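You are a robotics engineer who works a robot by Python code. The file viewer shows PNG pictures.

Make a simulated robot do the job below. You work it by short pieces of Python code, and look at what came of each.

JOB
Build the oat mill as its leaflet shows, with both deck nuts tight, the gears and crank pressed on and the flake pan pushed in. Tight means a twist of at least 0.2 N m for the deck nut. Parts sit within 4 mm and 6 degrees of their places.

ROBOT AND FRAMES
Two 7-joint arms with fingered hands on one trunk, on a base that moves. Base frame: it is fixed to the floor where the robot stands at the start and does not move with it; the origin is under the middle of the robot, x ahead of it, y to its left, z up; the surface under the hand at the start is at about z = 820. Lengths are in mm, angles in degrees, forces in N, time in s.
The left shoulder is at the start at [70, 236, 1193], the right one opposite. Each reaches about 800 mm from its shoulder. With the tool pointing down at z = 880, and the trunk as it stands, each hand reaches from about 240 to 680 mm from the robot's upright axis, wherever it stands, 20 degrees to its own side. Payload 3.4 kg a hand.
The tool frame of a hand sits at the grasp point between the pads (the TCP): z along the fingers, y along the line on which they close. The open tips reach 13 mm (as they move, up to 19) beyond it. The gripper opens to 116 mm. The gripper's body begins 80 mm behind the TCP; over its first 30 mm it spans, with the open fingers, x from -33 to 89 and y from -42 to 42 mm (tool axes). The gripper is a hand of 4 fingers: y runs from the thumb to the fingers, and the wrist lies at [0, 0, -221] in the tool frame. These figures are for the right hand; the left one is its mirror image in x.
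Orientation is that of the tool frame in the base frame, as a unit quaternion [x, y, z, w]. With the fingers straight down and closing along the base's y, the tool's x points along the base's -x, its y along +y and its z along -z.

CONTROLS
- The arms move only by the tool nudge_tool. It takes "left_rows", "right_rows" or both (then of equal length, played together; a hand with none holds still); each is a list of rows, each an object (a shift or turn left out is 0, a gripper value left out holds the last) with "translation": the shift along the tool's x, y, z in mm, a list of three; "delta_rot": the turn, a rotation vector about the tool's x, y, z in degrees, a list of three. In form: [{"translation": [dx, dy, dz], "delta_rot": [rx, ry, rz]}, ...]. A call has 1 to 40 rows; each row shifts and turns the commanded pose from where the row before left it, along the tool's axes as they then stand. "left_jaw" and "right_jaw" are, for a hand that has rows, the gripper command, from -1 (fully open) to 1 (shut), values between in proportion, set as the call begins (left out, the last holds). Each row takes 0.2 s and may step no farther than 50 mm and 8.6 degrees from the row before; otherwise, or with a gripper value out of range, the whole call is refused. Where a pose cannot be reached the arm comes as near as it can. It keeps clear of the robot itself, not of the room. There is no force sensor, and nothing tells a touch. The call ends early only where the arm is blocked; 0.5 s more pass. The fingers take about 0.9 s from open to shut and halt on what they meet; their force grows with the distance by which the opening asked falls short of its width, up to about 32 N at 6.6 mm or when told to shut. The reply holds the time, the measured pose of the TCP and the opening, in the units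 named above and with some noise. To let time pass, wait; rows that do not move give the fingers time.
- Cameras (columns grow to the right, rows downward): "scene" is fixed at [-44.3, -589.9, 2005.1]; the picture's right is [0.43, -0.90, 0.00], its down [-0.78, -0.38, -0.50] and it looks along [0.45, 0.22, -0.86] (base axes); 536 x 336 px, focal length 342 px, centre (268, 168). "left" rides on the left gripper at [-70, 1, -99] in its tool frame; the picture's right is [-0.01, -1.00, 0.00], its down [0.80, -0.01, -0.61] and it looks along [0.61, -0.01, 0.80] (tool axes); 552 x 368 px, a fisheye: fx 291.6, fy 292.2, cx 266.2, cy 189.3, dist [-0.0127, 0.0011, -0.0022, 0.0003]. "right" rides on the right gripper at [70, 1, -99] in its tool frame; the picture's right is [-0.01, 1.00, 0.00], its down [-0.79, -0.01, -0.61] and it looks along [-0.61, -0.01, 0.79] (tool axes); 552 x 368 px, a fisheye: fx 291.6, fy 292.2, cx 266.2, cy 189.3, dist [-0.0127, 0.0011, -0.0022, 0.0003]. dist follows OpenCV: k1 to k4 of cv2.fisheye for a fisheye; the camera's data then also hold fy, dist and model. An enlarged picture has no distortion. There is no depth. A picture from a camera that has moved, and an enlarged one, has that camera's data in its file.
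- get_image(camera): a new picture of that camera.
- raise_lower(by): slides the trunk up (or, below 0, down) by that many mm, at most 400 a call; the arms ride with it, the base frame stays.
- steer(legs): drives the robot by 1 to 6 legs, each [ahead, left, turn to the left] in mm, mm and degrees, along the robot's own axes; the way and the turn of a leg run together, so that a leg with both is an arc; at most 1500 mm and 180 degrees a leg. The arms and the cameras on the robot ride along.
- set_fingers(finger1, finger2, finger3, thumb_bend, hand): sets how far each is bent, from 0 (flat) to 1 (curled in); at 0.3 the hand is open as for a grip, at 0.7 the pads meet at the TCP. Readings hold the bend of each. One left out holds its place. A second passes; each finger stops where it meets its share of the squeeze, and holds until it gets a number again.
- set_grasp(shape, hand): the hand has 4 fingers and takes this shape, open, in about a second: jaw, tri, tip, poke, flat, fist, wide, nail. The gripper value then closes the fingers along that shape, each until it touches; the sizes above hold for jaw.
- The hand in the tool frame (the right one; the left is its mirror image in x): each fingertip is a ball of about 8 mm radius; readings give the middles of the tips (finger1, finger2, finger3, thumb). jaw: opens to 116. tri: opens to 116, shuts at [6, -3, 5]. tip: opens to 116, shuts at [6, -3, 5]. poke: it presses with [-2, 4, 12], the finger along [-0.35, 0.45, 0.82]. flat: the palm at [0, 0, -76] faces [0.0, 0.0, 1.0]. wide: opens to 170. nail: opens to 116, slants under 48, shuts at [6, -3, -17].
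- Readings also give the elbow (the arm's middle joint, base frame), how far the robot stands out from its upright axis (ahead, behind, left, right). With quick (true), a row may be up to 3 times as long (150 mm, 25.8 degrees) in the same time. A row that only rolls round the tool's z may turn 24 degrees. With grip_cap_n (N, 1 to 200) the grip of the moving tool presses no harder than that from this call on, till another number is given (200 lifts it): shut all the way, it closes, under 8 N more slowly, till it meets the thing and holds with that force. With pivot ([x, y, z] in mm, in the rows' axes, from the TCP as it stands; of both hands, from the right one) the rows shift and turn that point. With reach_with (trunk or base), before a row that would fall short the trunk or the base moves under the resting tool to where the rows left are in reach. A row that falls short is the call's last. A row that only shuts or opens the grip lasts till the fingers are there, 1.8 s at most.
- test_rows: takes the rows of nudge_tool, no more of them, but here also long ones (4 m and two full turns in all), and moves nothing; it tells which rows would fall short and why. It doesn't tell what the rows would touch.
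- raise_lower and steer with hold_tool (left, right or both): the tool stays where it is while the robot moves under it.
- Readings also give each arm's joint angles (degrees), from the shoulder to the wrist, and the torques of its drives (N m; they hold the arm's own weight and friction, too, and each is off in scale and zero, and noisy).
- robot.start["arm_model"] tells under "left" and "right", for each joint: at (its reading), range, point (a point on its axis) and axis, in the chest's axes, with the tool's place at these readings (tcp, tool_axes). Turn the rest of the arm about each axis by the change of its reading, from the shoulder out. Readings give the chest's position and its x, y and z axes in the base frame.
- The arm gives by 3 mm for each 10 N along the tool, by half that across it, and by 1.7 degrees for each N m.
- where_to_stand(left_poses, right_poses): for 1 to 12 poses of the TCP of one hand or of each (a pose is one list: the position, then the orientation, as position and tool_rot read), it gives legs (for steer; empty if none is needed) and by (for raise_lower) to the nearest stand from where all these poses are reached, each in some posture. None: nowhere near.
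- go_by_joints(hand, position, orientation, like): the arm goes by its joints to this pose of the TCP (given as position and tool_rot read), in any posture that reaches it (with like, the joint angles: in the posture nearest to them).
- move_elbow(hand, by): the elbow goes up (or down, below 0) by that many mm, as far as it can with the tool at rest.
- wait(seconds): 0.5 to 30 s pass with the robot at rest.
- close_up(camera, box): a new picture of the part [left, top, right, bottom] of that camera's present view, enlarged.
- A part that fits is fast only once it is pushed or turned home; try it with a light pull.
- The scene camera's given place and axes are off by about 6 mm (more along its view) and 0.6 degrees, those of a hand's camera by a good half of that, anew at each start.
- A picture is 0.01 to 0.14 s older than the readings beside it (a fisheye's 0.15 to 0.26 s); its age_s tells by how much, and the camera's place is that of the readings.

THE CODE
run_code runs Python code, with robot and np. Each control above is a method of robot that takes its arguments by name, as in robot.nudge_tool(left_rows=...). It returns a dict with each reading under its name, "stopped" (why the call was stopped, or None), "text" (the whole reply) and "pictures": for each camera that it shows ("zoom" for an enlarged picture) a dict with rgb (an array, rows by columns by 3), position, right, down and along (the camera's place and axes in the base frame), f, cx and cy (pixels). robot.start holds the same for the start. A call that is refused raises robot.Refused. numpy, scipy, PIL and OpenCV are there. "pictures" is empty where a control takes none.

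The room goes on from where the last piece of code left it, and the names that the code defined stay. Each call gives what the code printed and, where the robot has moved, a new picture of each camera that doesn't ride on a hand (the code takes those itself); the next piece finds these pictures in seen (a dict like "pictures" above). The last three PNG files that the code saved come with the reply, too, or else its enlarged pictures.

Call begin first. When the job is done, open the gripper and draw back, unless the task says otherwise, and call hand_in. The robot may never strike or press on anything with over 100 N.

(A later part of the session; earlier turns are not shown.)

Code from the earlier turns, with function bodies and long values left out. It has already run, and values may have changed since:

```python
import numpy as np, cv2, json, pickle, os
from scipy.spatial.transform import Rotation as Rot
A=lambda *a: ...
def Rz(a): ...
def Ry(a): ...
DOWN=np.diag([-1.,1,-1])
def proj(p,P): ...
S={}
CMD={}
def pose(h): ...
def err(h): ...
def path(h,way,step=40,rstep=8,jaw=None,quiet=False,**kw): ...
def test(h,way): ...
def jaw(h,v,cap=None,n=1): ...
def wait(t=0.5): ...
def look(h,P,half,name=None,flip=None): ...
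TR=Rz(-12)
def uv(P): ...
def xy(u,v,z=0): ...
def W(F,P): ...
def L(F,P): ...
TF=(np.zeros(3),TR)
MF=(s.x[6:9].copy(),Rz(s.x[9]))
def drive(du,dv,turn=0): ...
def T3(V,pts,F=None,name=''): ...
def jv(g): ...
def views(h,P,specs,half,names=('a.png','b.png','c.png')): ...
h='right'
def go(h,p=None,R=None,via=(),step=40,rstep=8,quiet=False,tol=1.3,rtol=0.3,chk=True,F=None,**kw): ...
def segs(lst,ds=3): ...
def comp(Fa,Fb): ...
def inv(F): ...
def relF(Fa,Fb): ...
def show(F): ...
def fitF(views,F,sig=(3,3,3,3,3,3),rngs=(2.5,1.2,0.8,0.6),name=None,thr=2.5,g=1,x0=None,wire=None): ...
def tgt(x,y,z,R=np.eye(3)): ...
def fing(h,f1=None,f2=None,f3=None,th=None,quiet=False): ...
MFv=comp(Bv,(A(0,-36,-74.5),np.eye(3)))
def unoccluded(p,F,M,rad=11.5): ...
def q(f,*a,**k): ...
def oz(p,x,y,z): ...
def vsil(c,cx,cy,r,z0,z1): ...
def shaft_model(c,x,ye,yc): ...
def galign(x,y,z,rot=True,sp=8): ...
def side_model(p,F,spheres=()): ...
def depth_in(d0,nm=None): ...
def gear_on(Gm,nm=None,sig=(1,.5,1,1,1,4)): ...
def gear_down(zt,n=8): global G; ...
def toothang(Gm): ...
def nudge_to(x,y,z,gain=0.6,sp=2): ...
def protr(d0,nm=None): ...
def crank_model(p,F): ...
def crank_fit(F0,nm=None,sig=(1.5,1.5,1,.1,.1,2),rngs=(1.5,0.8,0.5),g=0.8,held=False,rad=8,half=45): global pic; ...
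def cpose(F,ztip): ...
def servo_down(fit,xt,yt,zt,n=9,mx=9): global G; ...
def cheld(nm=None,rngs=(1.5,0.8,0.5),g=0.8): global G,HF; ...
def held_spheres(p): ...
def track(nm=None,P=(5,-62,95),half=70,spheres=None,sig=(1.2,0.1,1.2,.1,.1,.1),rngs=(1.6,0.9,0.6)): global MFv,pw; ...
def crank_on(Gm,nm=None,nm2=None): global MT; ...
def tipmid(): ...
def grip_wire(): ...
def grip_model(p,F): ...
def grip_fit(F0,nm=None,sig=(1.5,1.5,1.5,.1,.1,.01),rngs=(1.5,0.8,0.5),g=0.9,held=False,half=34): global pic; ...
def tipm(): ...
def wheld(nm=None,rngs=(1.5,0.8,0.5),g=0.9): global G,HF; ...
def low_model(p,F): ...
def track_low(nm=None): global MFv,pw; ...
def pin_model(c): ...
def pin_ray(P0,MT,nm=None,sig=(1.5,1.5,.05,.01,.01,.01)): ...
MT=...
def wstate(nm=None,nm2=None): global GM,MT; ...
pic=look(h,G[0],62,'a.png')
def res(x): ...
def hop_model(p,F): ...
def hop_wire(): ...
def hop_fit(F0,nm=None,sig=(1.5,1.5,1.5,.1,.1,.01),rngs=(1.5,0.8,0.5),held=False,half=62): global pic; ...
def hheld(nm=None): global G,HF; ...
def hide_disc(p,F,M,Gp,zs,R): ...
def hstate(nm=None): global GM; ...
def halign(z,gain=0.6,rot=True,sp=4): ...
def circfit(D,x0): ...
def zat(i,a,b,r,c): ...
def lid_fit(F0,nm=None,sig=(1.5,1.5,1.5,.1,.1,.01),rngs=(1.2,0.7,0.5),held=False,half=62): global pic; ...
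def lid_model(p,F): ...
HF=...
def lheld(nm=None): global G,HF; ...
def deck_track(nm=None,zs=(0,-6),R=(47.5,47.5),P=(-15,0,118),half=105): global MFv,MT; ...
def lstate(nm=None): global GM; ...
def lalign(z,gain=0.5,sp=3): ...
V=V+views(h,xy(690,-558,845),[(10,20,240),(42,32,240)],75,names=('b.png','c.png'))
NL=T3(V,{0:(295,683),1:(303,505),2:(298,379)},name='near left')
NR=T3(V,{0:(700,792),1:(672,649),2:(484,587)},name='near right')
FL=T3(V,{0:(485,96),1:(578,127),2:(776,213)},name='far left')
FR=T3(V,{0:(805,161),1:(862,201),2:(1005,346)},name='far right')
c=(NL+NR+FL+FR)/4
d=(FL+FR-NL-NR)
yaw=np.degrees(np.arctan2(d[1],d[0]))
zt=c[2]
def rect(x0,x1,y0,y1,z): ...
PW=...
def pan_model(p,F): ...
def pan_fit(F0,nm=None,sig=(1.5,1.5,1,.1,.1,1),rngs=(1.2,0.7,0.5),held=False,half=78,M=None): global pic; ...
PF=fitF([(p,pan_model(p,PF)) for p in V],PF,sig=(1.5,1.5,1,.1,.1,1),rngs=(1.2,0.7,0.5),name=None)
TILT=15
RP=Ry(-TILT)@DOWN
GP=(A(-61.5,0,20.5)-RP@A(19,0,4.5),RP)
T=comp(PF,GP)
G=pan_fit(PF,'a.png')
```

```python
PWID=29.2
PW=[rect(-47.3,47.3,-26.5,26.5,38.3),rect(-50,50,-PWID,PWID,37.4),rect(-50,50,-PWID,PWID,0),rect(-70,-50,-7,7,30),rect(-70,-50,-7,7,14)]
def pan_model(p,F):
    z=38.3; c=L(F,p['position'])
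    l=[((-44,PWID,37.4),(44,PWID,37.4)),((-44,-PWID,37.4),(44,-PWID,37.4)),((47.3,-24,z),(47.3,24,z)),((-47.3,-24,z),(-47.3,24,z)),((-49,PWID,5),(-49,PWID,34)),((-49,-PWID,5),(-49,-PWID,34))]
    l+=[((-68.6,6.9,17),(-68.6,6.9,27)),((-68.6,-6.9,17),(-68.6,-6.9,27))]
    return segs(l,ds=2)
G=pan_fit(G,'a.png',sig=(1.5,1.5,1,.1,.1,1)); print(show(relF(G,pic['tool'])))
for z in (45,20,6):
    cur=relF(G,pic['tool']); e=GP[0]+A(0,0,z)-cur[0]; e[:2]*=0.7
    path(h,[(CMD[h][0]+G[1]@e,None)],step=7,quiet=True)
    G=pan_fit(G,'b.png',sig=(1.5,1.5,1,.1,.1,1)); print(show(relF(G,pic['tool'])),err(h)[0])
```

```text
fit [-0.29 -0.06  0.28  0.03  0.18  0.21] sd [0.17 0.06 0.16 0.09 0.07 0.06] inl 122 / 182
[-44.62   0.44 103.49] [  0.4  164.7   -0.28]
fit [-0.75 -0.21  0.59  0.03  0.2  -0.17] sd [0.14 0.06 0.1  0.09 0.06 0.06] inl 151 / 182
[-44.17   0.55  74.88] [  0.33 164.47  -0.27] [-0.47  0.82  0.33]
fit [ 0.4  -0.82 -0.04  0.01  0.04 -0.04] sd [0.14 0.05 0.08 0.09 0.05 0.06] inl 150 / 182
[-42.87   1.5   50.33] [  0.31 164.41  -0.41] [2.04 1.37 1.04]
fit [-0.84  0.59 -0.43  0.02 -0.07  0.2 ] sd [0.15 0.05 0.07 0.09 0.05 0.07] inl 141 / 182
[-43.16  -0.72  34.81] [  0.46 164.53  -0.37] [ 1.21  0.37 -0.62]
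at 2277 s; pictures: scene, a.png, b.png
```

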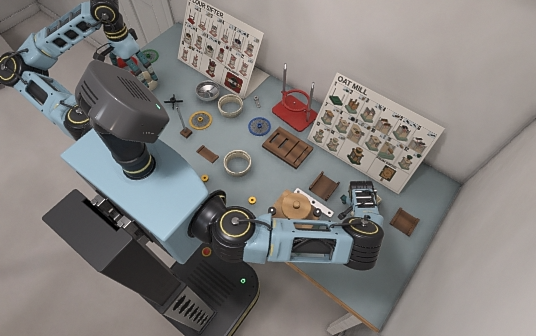

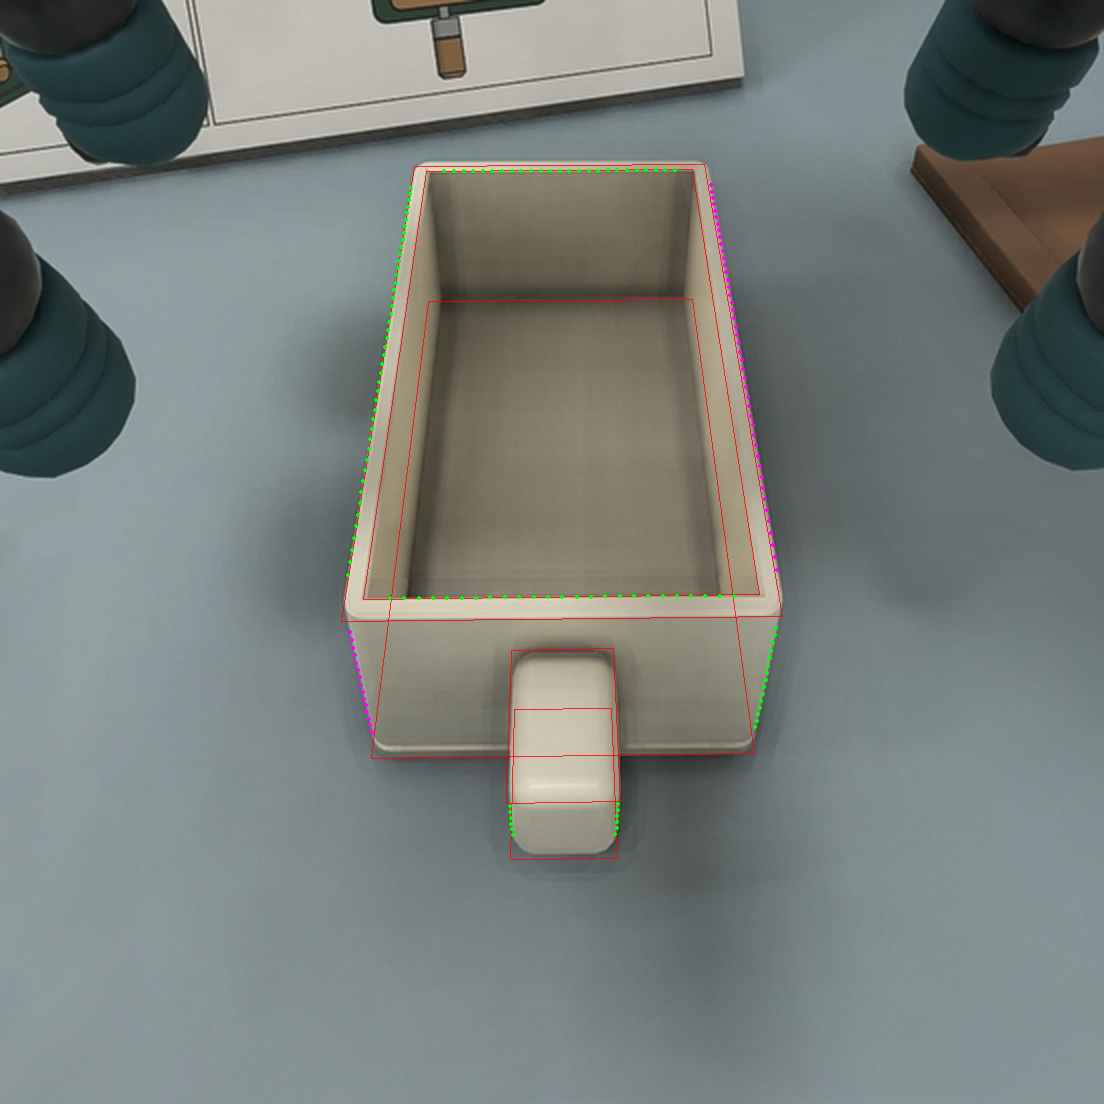

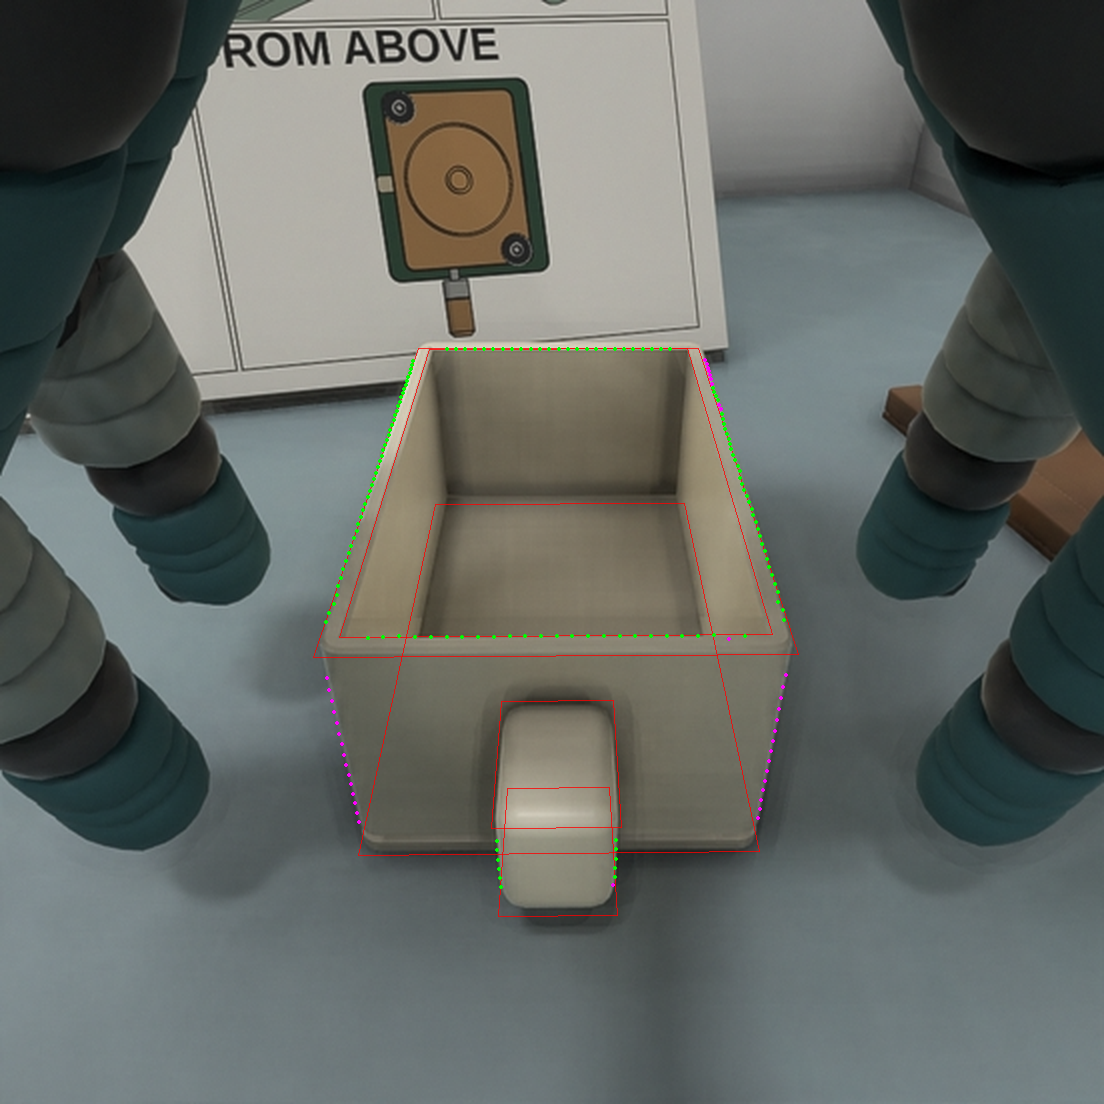

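```python
PWID=29.4
def pan_model(p,F):
    z=38.3; c=L(F,p['position'])
    l=[((-44,PWID,37.4),(44,PWID,37.4)),((-44,-PWID,37.4),(44,-PWID,37.4)),((47.3,-24,z),(47.3,24,z)),((-47.3,-24,z),(-47.3,24,z)),((-48,29.2,5),(-48,29.2,34)),((-48,-29.2,5),(-48,-29.2,34))]
    l+=[((-68,6.9,17),(-68,6.9,27)),((-68,-6.9,17),(-68,-6.9,27)),((-69.3,-4,14.7),(-69.3,4,14.7))]
    return segs(l,ds=2)
for i in range(3):
    G=q(pan_fit,G,None); cur=relF(G,pic['tool']); e=GP[0]-cur[0]; print(e)
    if np.abs(e).max()<0.9: break
    e*=A(0.6,0.6,0.85); path(h,[(CMD[h][0]+G[1]@e,None)],step=3,quiet=True)
G=pan_fit(G,'a.png'); print(show(relF(G,pic['tool'])))
fing(h,f1=0.66,f2=0.515,f3=0.515,th=0.66)
G=pan_fit(G,'b.png'); print(show(relF(G,pic['tool'])))
```

```text
[-0.39  0.77 -5.66]
[-0.1   0.41 -1.11]
[0.81 0.57 0.05]
fit [ 0.11  0.   -0.06  0.01 -0.03  0.02] sd [0.12 0.05 0.06 0.08 0.05 0.05] inl 177 / 187
[-45.22  -0.55  29.8 ] [  0.37 164.77  -0.45]
right bend [0.65, 0.51, 0.51, 0.66] tips [[19.1, 14.7, 5.4], [-19.4, 35.6, 5.2], [-18.6, -36.5, 4.8], [19.0, -14.5, 5.8]] gap 13.5
fit [-0.56 -0.38  1.34  0.04  0.1  -0.1 ] sd [0.15 0.05 0.07 0.09 0.05 0.08] inl 131 / 134
[-44.75  -0.15  28.28] [  0.2  164.68  -0.52]
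at 2280 s; pictures: scene, a.png, b.png
```

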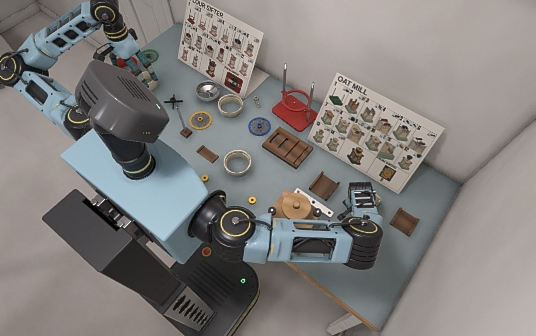

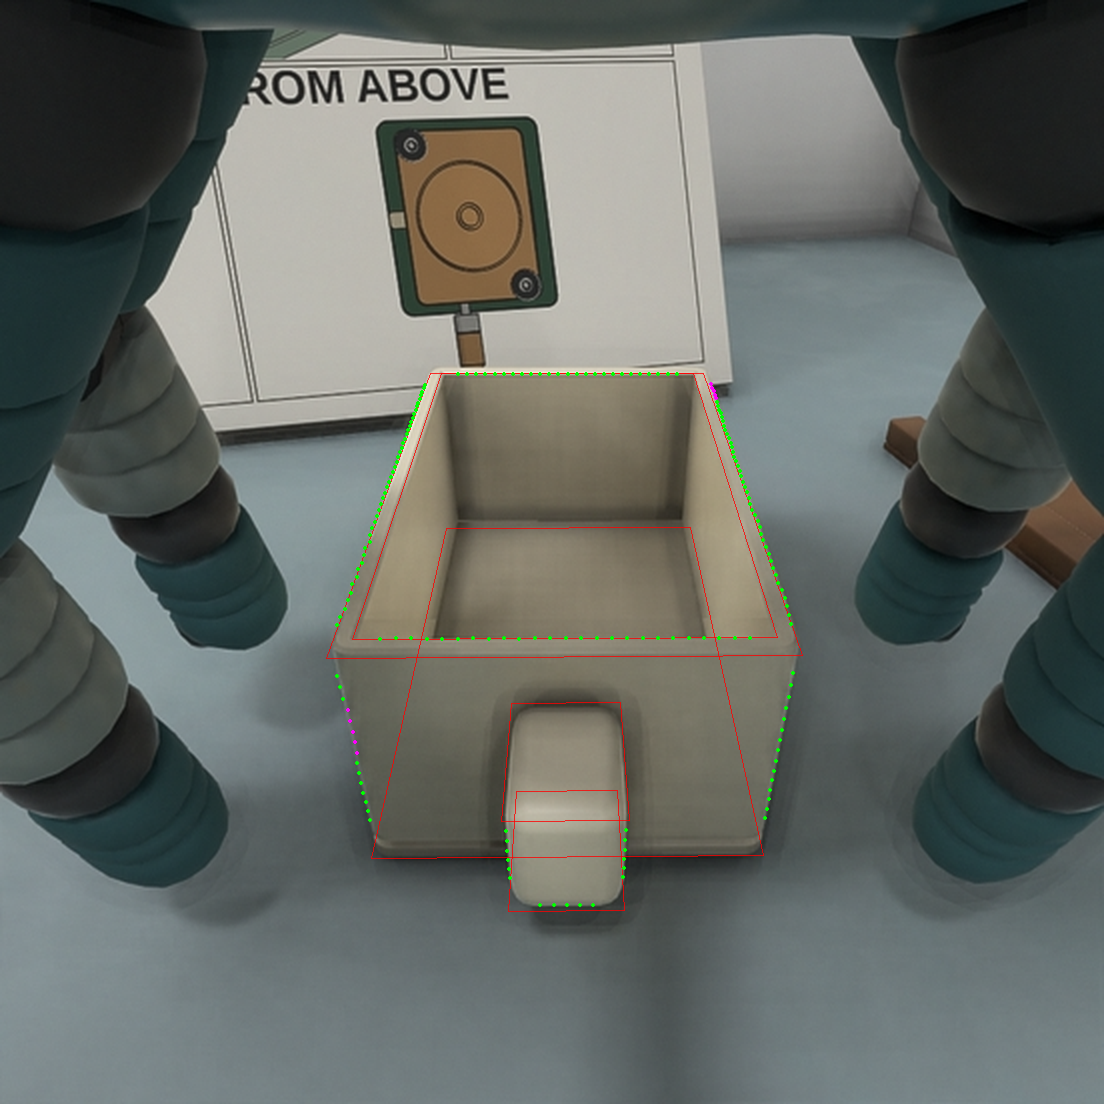

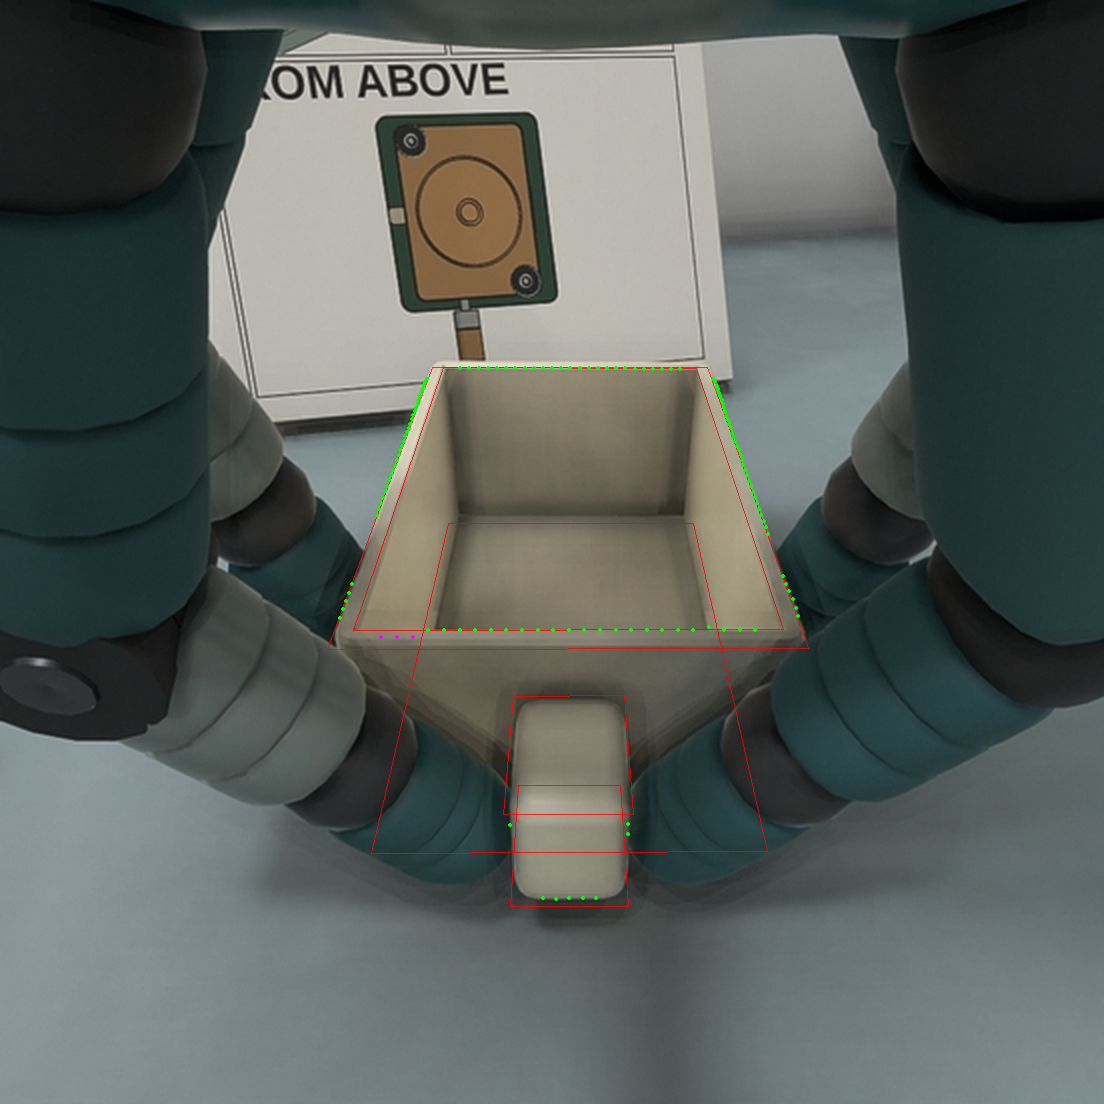

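```python
def pheld(nm=None,M=None):
    global G,HF
    G=q(pan_fit,comp(pose(h),HF),nm,(1.5,1.5,1.5,2,2,2),(1.2,0.7,0.5),True,78,M)
    HF=relF(pic['tool'],G); print('tool in pan',show(relF(G,pic['tool'])),'pan',show(relF(TF,G)),'t',S['clock'])
HF=relF(pic['tool'],G)
fing(h,f1=0.672,f2=0.525,f3=0.525,th=0.672); pheld()
path(h,[(CMD[h][0]+A(0,0,15),None)],step=4,quiet=True); pheld()
wait(3); pheld('a.png'); print(S['right_fingertips'])
```

```text
right bend [0.67, 0.52, 0.51, 0.64] tips [[19.2, 12.3, 4.8], [-18.4, 35.0, 4.5], [-19.0, -36.4, 3.2], [19.8, -13.7, 2.4]] gap 10.6
tool in pan [-44.4    0.51  27.71] [  0.3  164.61   1.42] pan [ 703.64 -565.49  823.12] [ -1.06   0.73 -14.18] t 2280.9
tool in pan [-44.39   0.61  27.4 ] [  0.09 163.65   2.12] pan [ 703.88 -565.39  839.01] [ -1.48   1.91 -14.42] t 2282.1
tool in pan [-44.39   0.6   27.42] [  0.12 163.66   2.13] pan [ 703.87 -565.41  838.9 ] [ -1.5    1.93 -14.4 ] t 2285.1
[[19.2, 12.3, 4.8], [-18.4, 35.0, 4.5], [-19.0, -36.4, 3.2], [19.8, -13.7, 2.4]]
at 2285 s; pictures: scene, a.png
```

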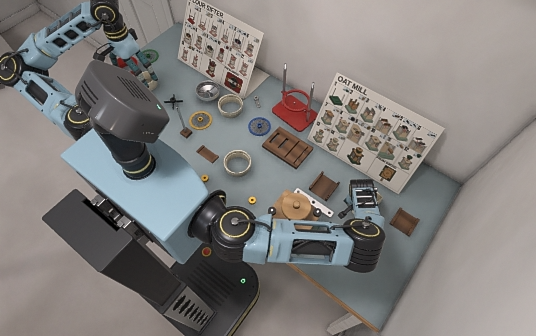

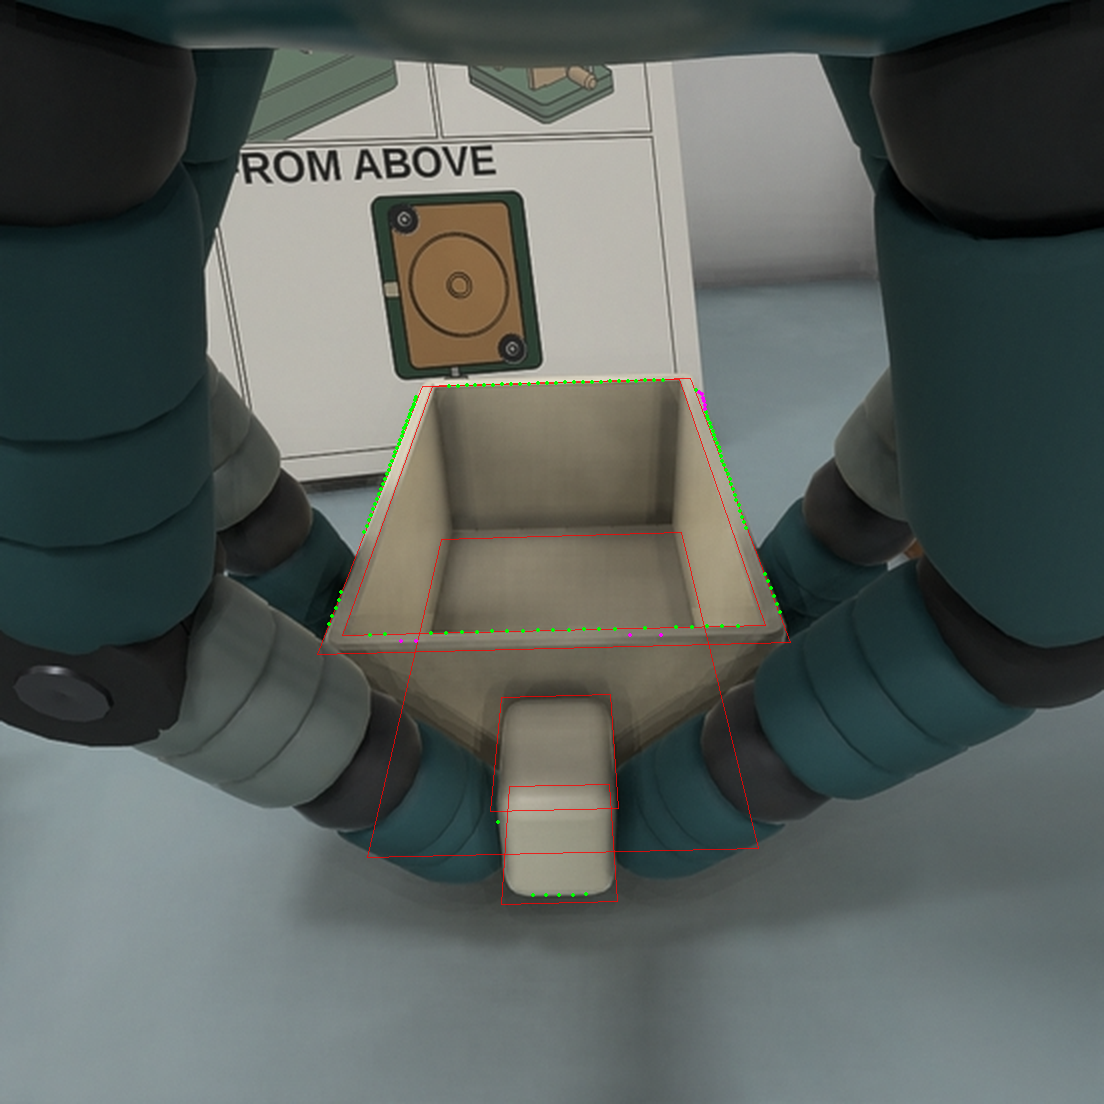

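```python
def toolfor(Fp): return comp(Fp,inv(HF))
T=toolfor((xy(705,-572,1075),MF[1])); print(uv(T[0]))
path(h,[(CMD[h][0]+A(0,0,80),None)],step=14,quiet=True)
go(h,T[0],T[1],step=20,rstep=4); pheld()
drive(-215,-10,-0.5); pheld()
way=[toolfor(tgt(15,-172,135)),toolfor(tgt(-135,-172,110)),toolfor(tgt(-135,-120,50)),toolfor(tgt(-135,0,30)),toolfor(tgt(-132,0,4)),toolfor(tgt(-38,0,1))]
for w in way: print(uv(w[0]))
print(test(h,way))
```

```text
[ 660.6  -571.69 1102.42]
right at [ 660.07 -572.58 1103.5 ] err [-0.53 -0.88  1.08] rot [ 0.05 -0.07 -0.01] gap 10.5 q [ 103   79 -103   99   88  -73  -70] elb [ 300. -651. 1318.]
tool in pan [-44.25   0.64  27.27] [  0.09 163.44   2.02] pan [ 704.62 -572.22 1076.43] [0.3  0.19 0.3 ] t 2290.9
robot uv [ -66.54 -166.98] -12.1 stands out [538.0, 263.0, 576.0, 560.0] right [ 447.28 -584.89 1103.7 ] left [ 238.99  196.89 1239.9 ]
tool in pan [-43.43   0.52  27.79] [ -0.03 163.96   2.22] pan [ 489.6  -586.04 1076.14] [-0.23 -0.15 -0.09] t 2293.5
[ 441.54 -571.66 1012.98]
[ 291.55 -572.66  987.98]
[ 291.2  -520.66  927.98]
[ 290.4  -400.66  907.98]
[ 293.4  -400.64  881.98]
[ 387.4  -400.01  878.98]
every row is in reach
right fingertips at the last pose, as now bent (base frame): [[280.0, -457.0, 869.0], [321.0, -442.0, 880.0], [306.0, -511.0, 880.0], [275.0, -482.0, 870.0]]
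at 2294 s; pictures: scene, 3958_zoom.png, 3961_zoom.png
```

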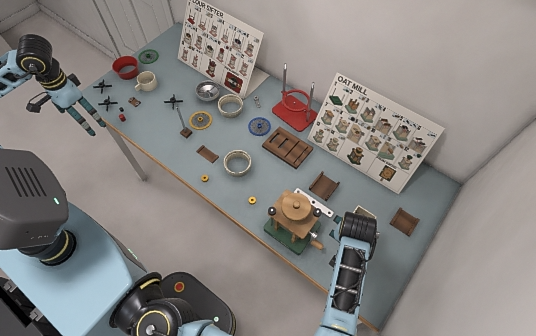

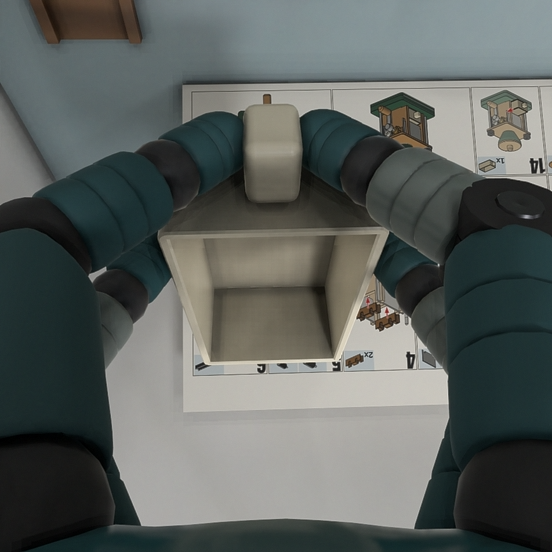

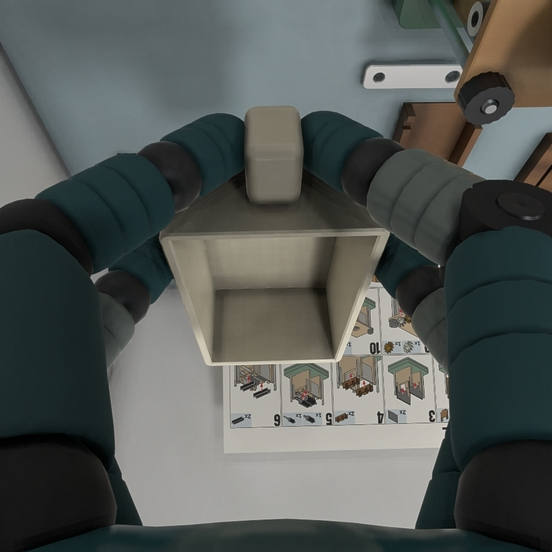

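```python
def elb(): 
    k=[k for k in S if 'right' in k and 'elbow' in k][0]; return uv(S[k])
print(elb())
for w in [toolfor(tgt(-10,-180,170)),toolfor(tgt(-135,-175,120)),toolfor(tgt(-138,-110,60)),toolfor(tgt(-138,0,30))]:
    go(h,w[0],w[1],step=18,rstep=4); print('elbow',elb())
    if elb()[1]<-735: break
pheld()
pw=look(h,W(MF,(-60,0,45)),110,'a.png')
```

```text
[  85.14 -664.11 1319.7 ]
right at [ 417.25 -579.72 1048.2 ] err [0.65 0.11 0.22] rot [-0.13  0.02 -0.02] gap 10.3 q [  97   84 -106  105   83  -66  -67] elb [  62. -671. 1307.]
elbow [  62.35 -670.9  1307.4 ]
right at [ 291.   -574.96  997.6 ] err [-0.57  0.7  -0.38] rot [ 0.11 -0.   -0.1 ] gap 10.3 q [  92  108 -112  128   71  -59  -66] elb [ -50. -667. 1297.]
elbow [ -49.8  -667.03 1297.1 ]
right at [ 287.81 -510.41  936.3 ] err [-0.32  0.27 -1.68] rot [-0.26  0.03  0.08] gap 10.3 q [  86   94 -121  130   53  -51  -42] elb [   6. -677. 1297.]
elbow [   5.89 -676.56 1296.7 ]
right at [ 286.41 -400.4   907.5 ] err [-0.99  0.28 -0.48] rot [-0.26 -0.08 -0.03] gap 10.2 q [  77   70 -120  132   38  -58  -10] elb [ 119. -646. 1270.]
elbow [ 119.04 -645.66 1270.3 ]
tool in pan [-44.73   0.63  28.48] [ -0.03 164.58   2.36] pan [ 332.42 -401.15  879.05] [-0.45 -0.66  0.3 ] t 2310.3
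at 2310 s; pictures: scene, a.png
```

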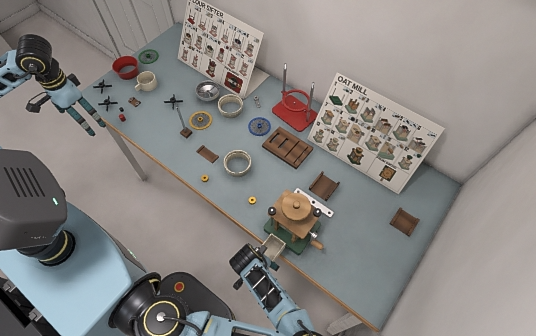

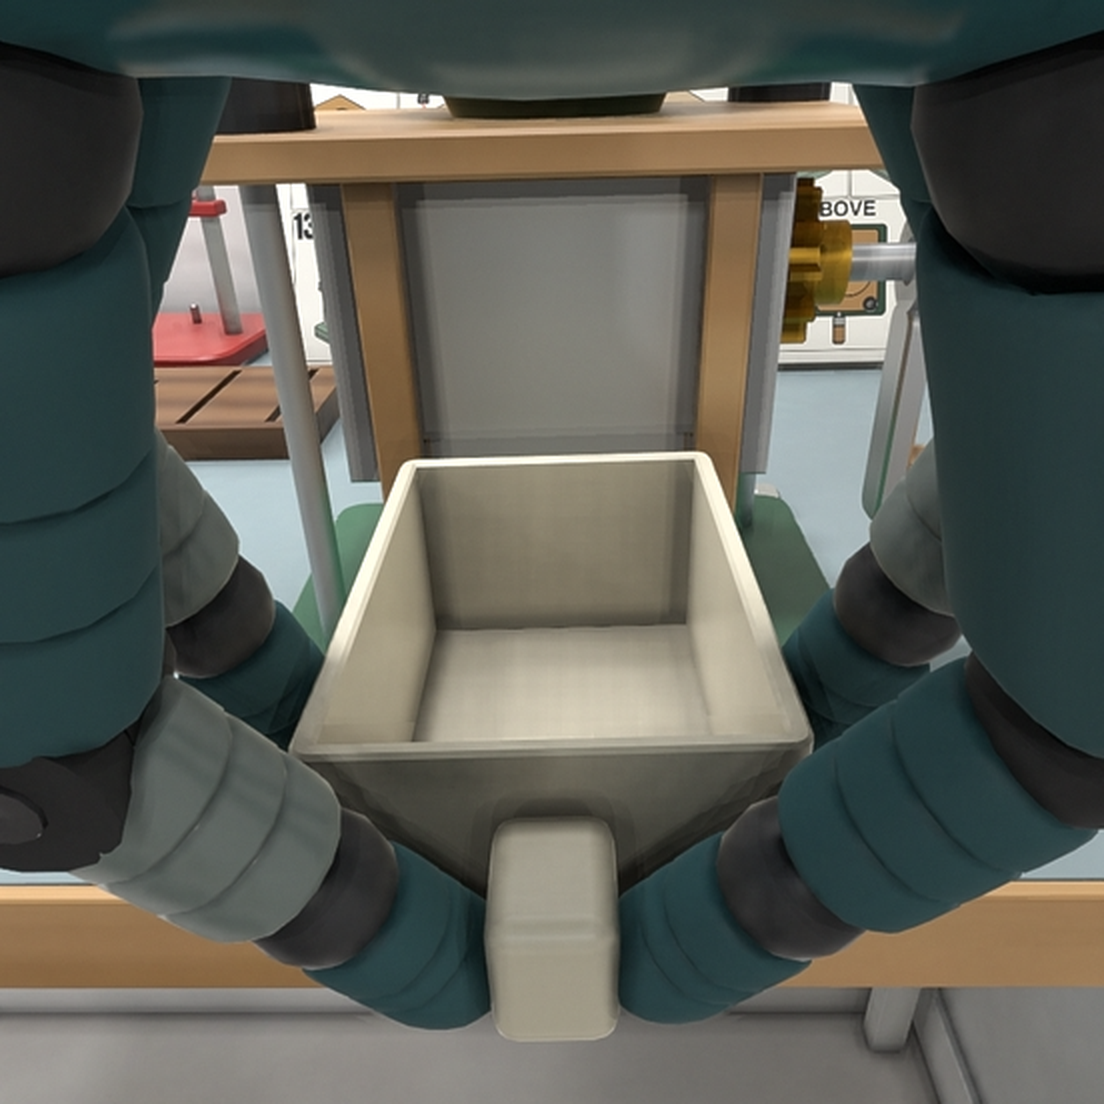

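```python
FW=[np.array([(-52,y,0),(-52,y,110)],float) for y in(-41,-31,31,41)]+[rect(-56,56,-72,72,110),rect(-70,70,-80,80,0),np.array([(-42.5,-48,47),(-42.5,48,47)],float)]
def hide_pan(p,F,M,Fp):
    P,T=M; U=proj(p,W(F,P))
    cs=proj(p,W(Fp,np.array([(x,y,z) for x in(-52,52) for y in(-31.5,31.5) for z in(-1,41)],float)))
    import cv2
    hull=cv2.convexHull(cs.astype(np.float32)); keep=np.array([cv2.pointPolygonTest(hull,(float(a),float(b)),False)<0 for a,b in U])
    return P[keep],T[keep]
def front_model(p,F,Fp):
    c=L(F,p['position'])
    s=[((-51.3,y,3),(-51.3,y,105)) for y in(-41,-31,31,41)]+[((-56,-60,110.5),(-56,60,110.5))]+vsil(c,-42,60,4,6,104)
    M=unoccluded(p,F,segs(s,ds=2.0),rad=14)
    return hide_pan(p,F,M,Fp)
def front_track(nm=None,half=95,sig=(1.5,1.5,1.5,.15,.15,.15)):
    global MFv,MT,pw
    pw=look(h,W(MF,(-52,0,62)),half); Fp=comp(pw['tool'],HF)
    MFv=fitF([(pw,front_model(pw,MFv,Fp))],MFv,sig=sig,rngs=(1.8,0.9,0.6),name=nm,wire=FW,g=0.9); MT=relF(pw['tool'],MFv)
MFv=MF
front_track('a.png'); print(show(relF(MF,MFv)))
pheld('b.png'); GM=relF(MT,HF); print(show(GM))
```

```text
fit [-0.98 -0.79 -0.76 -0.09 -0.13 -0.33] sd [0.23 0.11 0.15 0.05 0.14 0.12] inl 177 / 192
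[-0.98 -0.79 -0.76] [-0.09 -0.13 -0.33]
tool in pan [-44.7    0.51  28.47] [ -0.16 164.57   2.43] pan [ 332.39 -401.13  879.05] [-0.48 -0.65  0.2 ] t 2310.3
[-135.39   -0.26   29.93] [-0.39 -0.52  0.15]
at 2310 s; pictures: a.png, b.png
```

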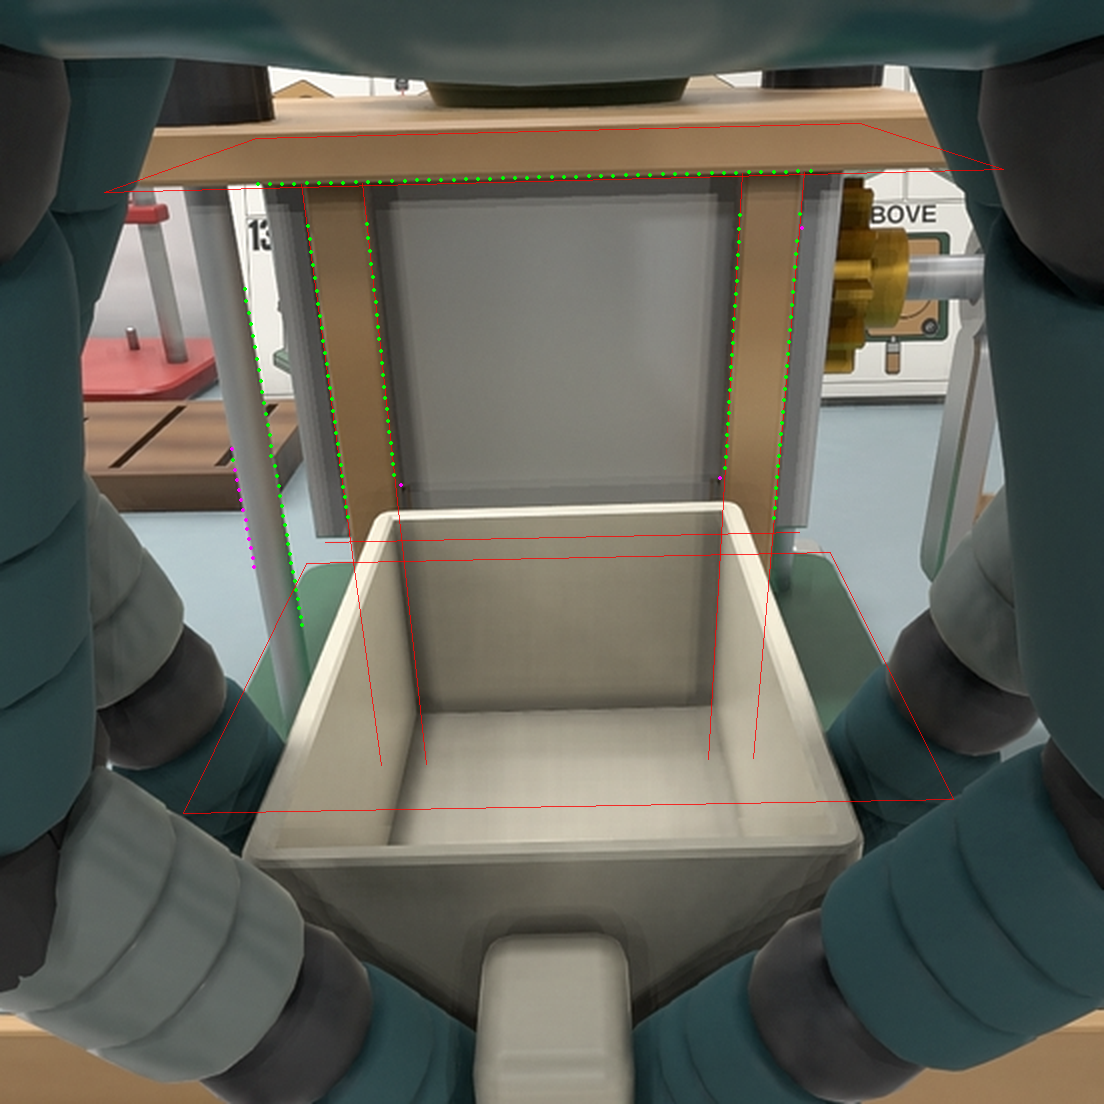

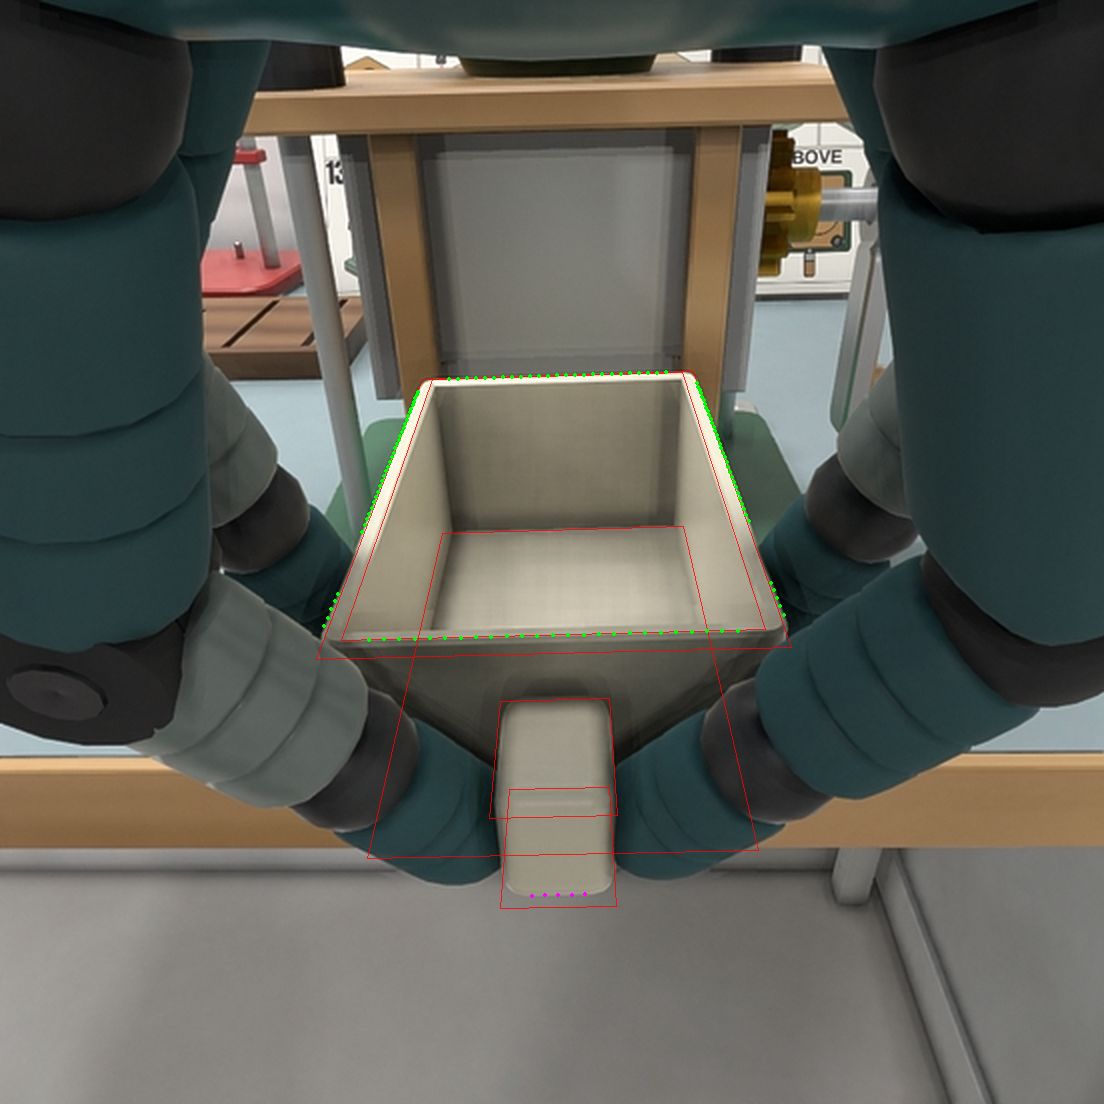

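```python
def pan_model(p,F):
    z=38.3
    l=[((-44,PWID,37.4),(44,PWID,37.4)),((-44,-PWID,37.4),(44,-PWID,37.4)),((47.3,-24,z),(47.3,24,z)),((49.6,-24,z+0.2),(49.6,24,z+0.2)),((-47.3,-24,z),(-47.3,24,z))]
    l+=[((-69.3,-4,14.7),(-69.3,4,14.7))]
    return segs(l,ds=2)
HF=inv((A(-44.3,0.62,27.35),Rot.from_rotvec(np.radians([0.1,163.55,2.1])).as_matrix())); HF0=HF
def pheld(nm=None,M=None):
    global G,HF
    G=q(pan_fit,comp(pose(h),HF),nm,(1,1,1,1,1,1),(0.6,0.4,0.3),True,78,M)
    HF=relF(pic['tool'],G); print('tool in pan',show(relF(G,pic['tool'])),'t',S['clock'])
def pstate(nm=None,nm2=None,M=None):
    global GM
    pheld(nm2,M); q(front_track,nm); GM=relF(MT,HF)
    print('   pan',show(GM),'far end',W(GM,(50,0,0)).round(1),'err',err(h)[0]@MF[1])
def palign(x,z,gain=0.6,sp=4,rg=0.8,y=0):
    w=-Rot.from_matrix(GM[1]).as_rotvec()*rg; Rw=Rot.from_rotvec(MF[1]@w).as_matrix(); piv=W(MF,GM[0])
    d=A(x-GM[0][0],(y-GM[0][1])*gain,(z-GM[0][2])*(1 if abs(z-GM[0][2])>3 else gain))
    path(h,[(piv+Rw@(CMD[h][0]-piv)+MF[1]@d,Rw@CMD[h][1])],step=sp,quiet=True)
pstate(None,'b.png')
palign(-132,10,sp=6); pstate()
palign(-125,4); pstate()
palign(-110,4); pstate('a.png')
```

```text
tool in pan [-44.46   0.51  27.36] [ -0.18 163.31   2.45] t 2310.3
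   pan [-136.18   -0.66   30.14] [-0.42  0.8   0.39] far end [-86.2  -0.3  29.4] err [-0.99  0.29 -0.48]
tool in pan [-44.49   0.49  27.43] [ -0.18 163.34   2.58] t 2311.6
   pan [-132.5     0.51   10.76] [0.2  0.37 0.62] far end [-82.5   1.1  10.4] err [-0.23  1.07 -1.34]
tool in pan [-44.49   0.48  27.42] [ -0.19 163.34   2.54] t 2312.5
   pan [-126.2     0.02    3.3 ] [-0.14  0.17  0.12] far end [-76.2   0.1   3.1] err [ 0.26  1.92 -1.75]
tool in pan [-43.4    0.49  27.75] [ -0.19 163.66   2.54] t 2313.9
   pan [-110.6     0.24    4.48] [ 0.17 -0.51  0.13] far end [-60.6   0.4   4.9] err [-0.72  1.14 -0.76]
at 2314 s; pictures: scene, b.png, a.png
```

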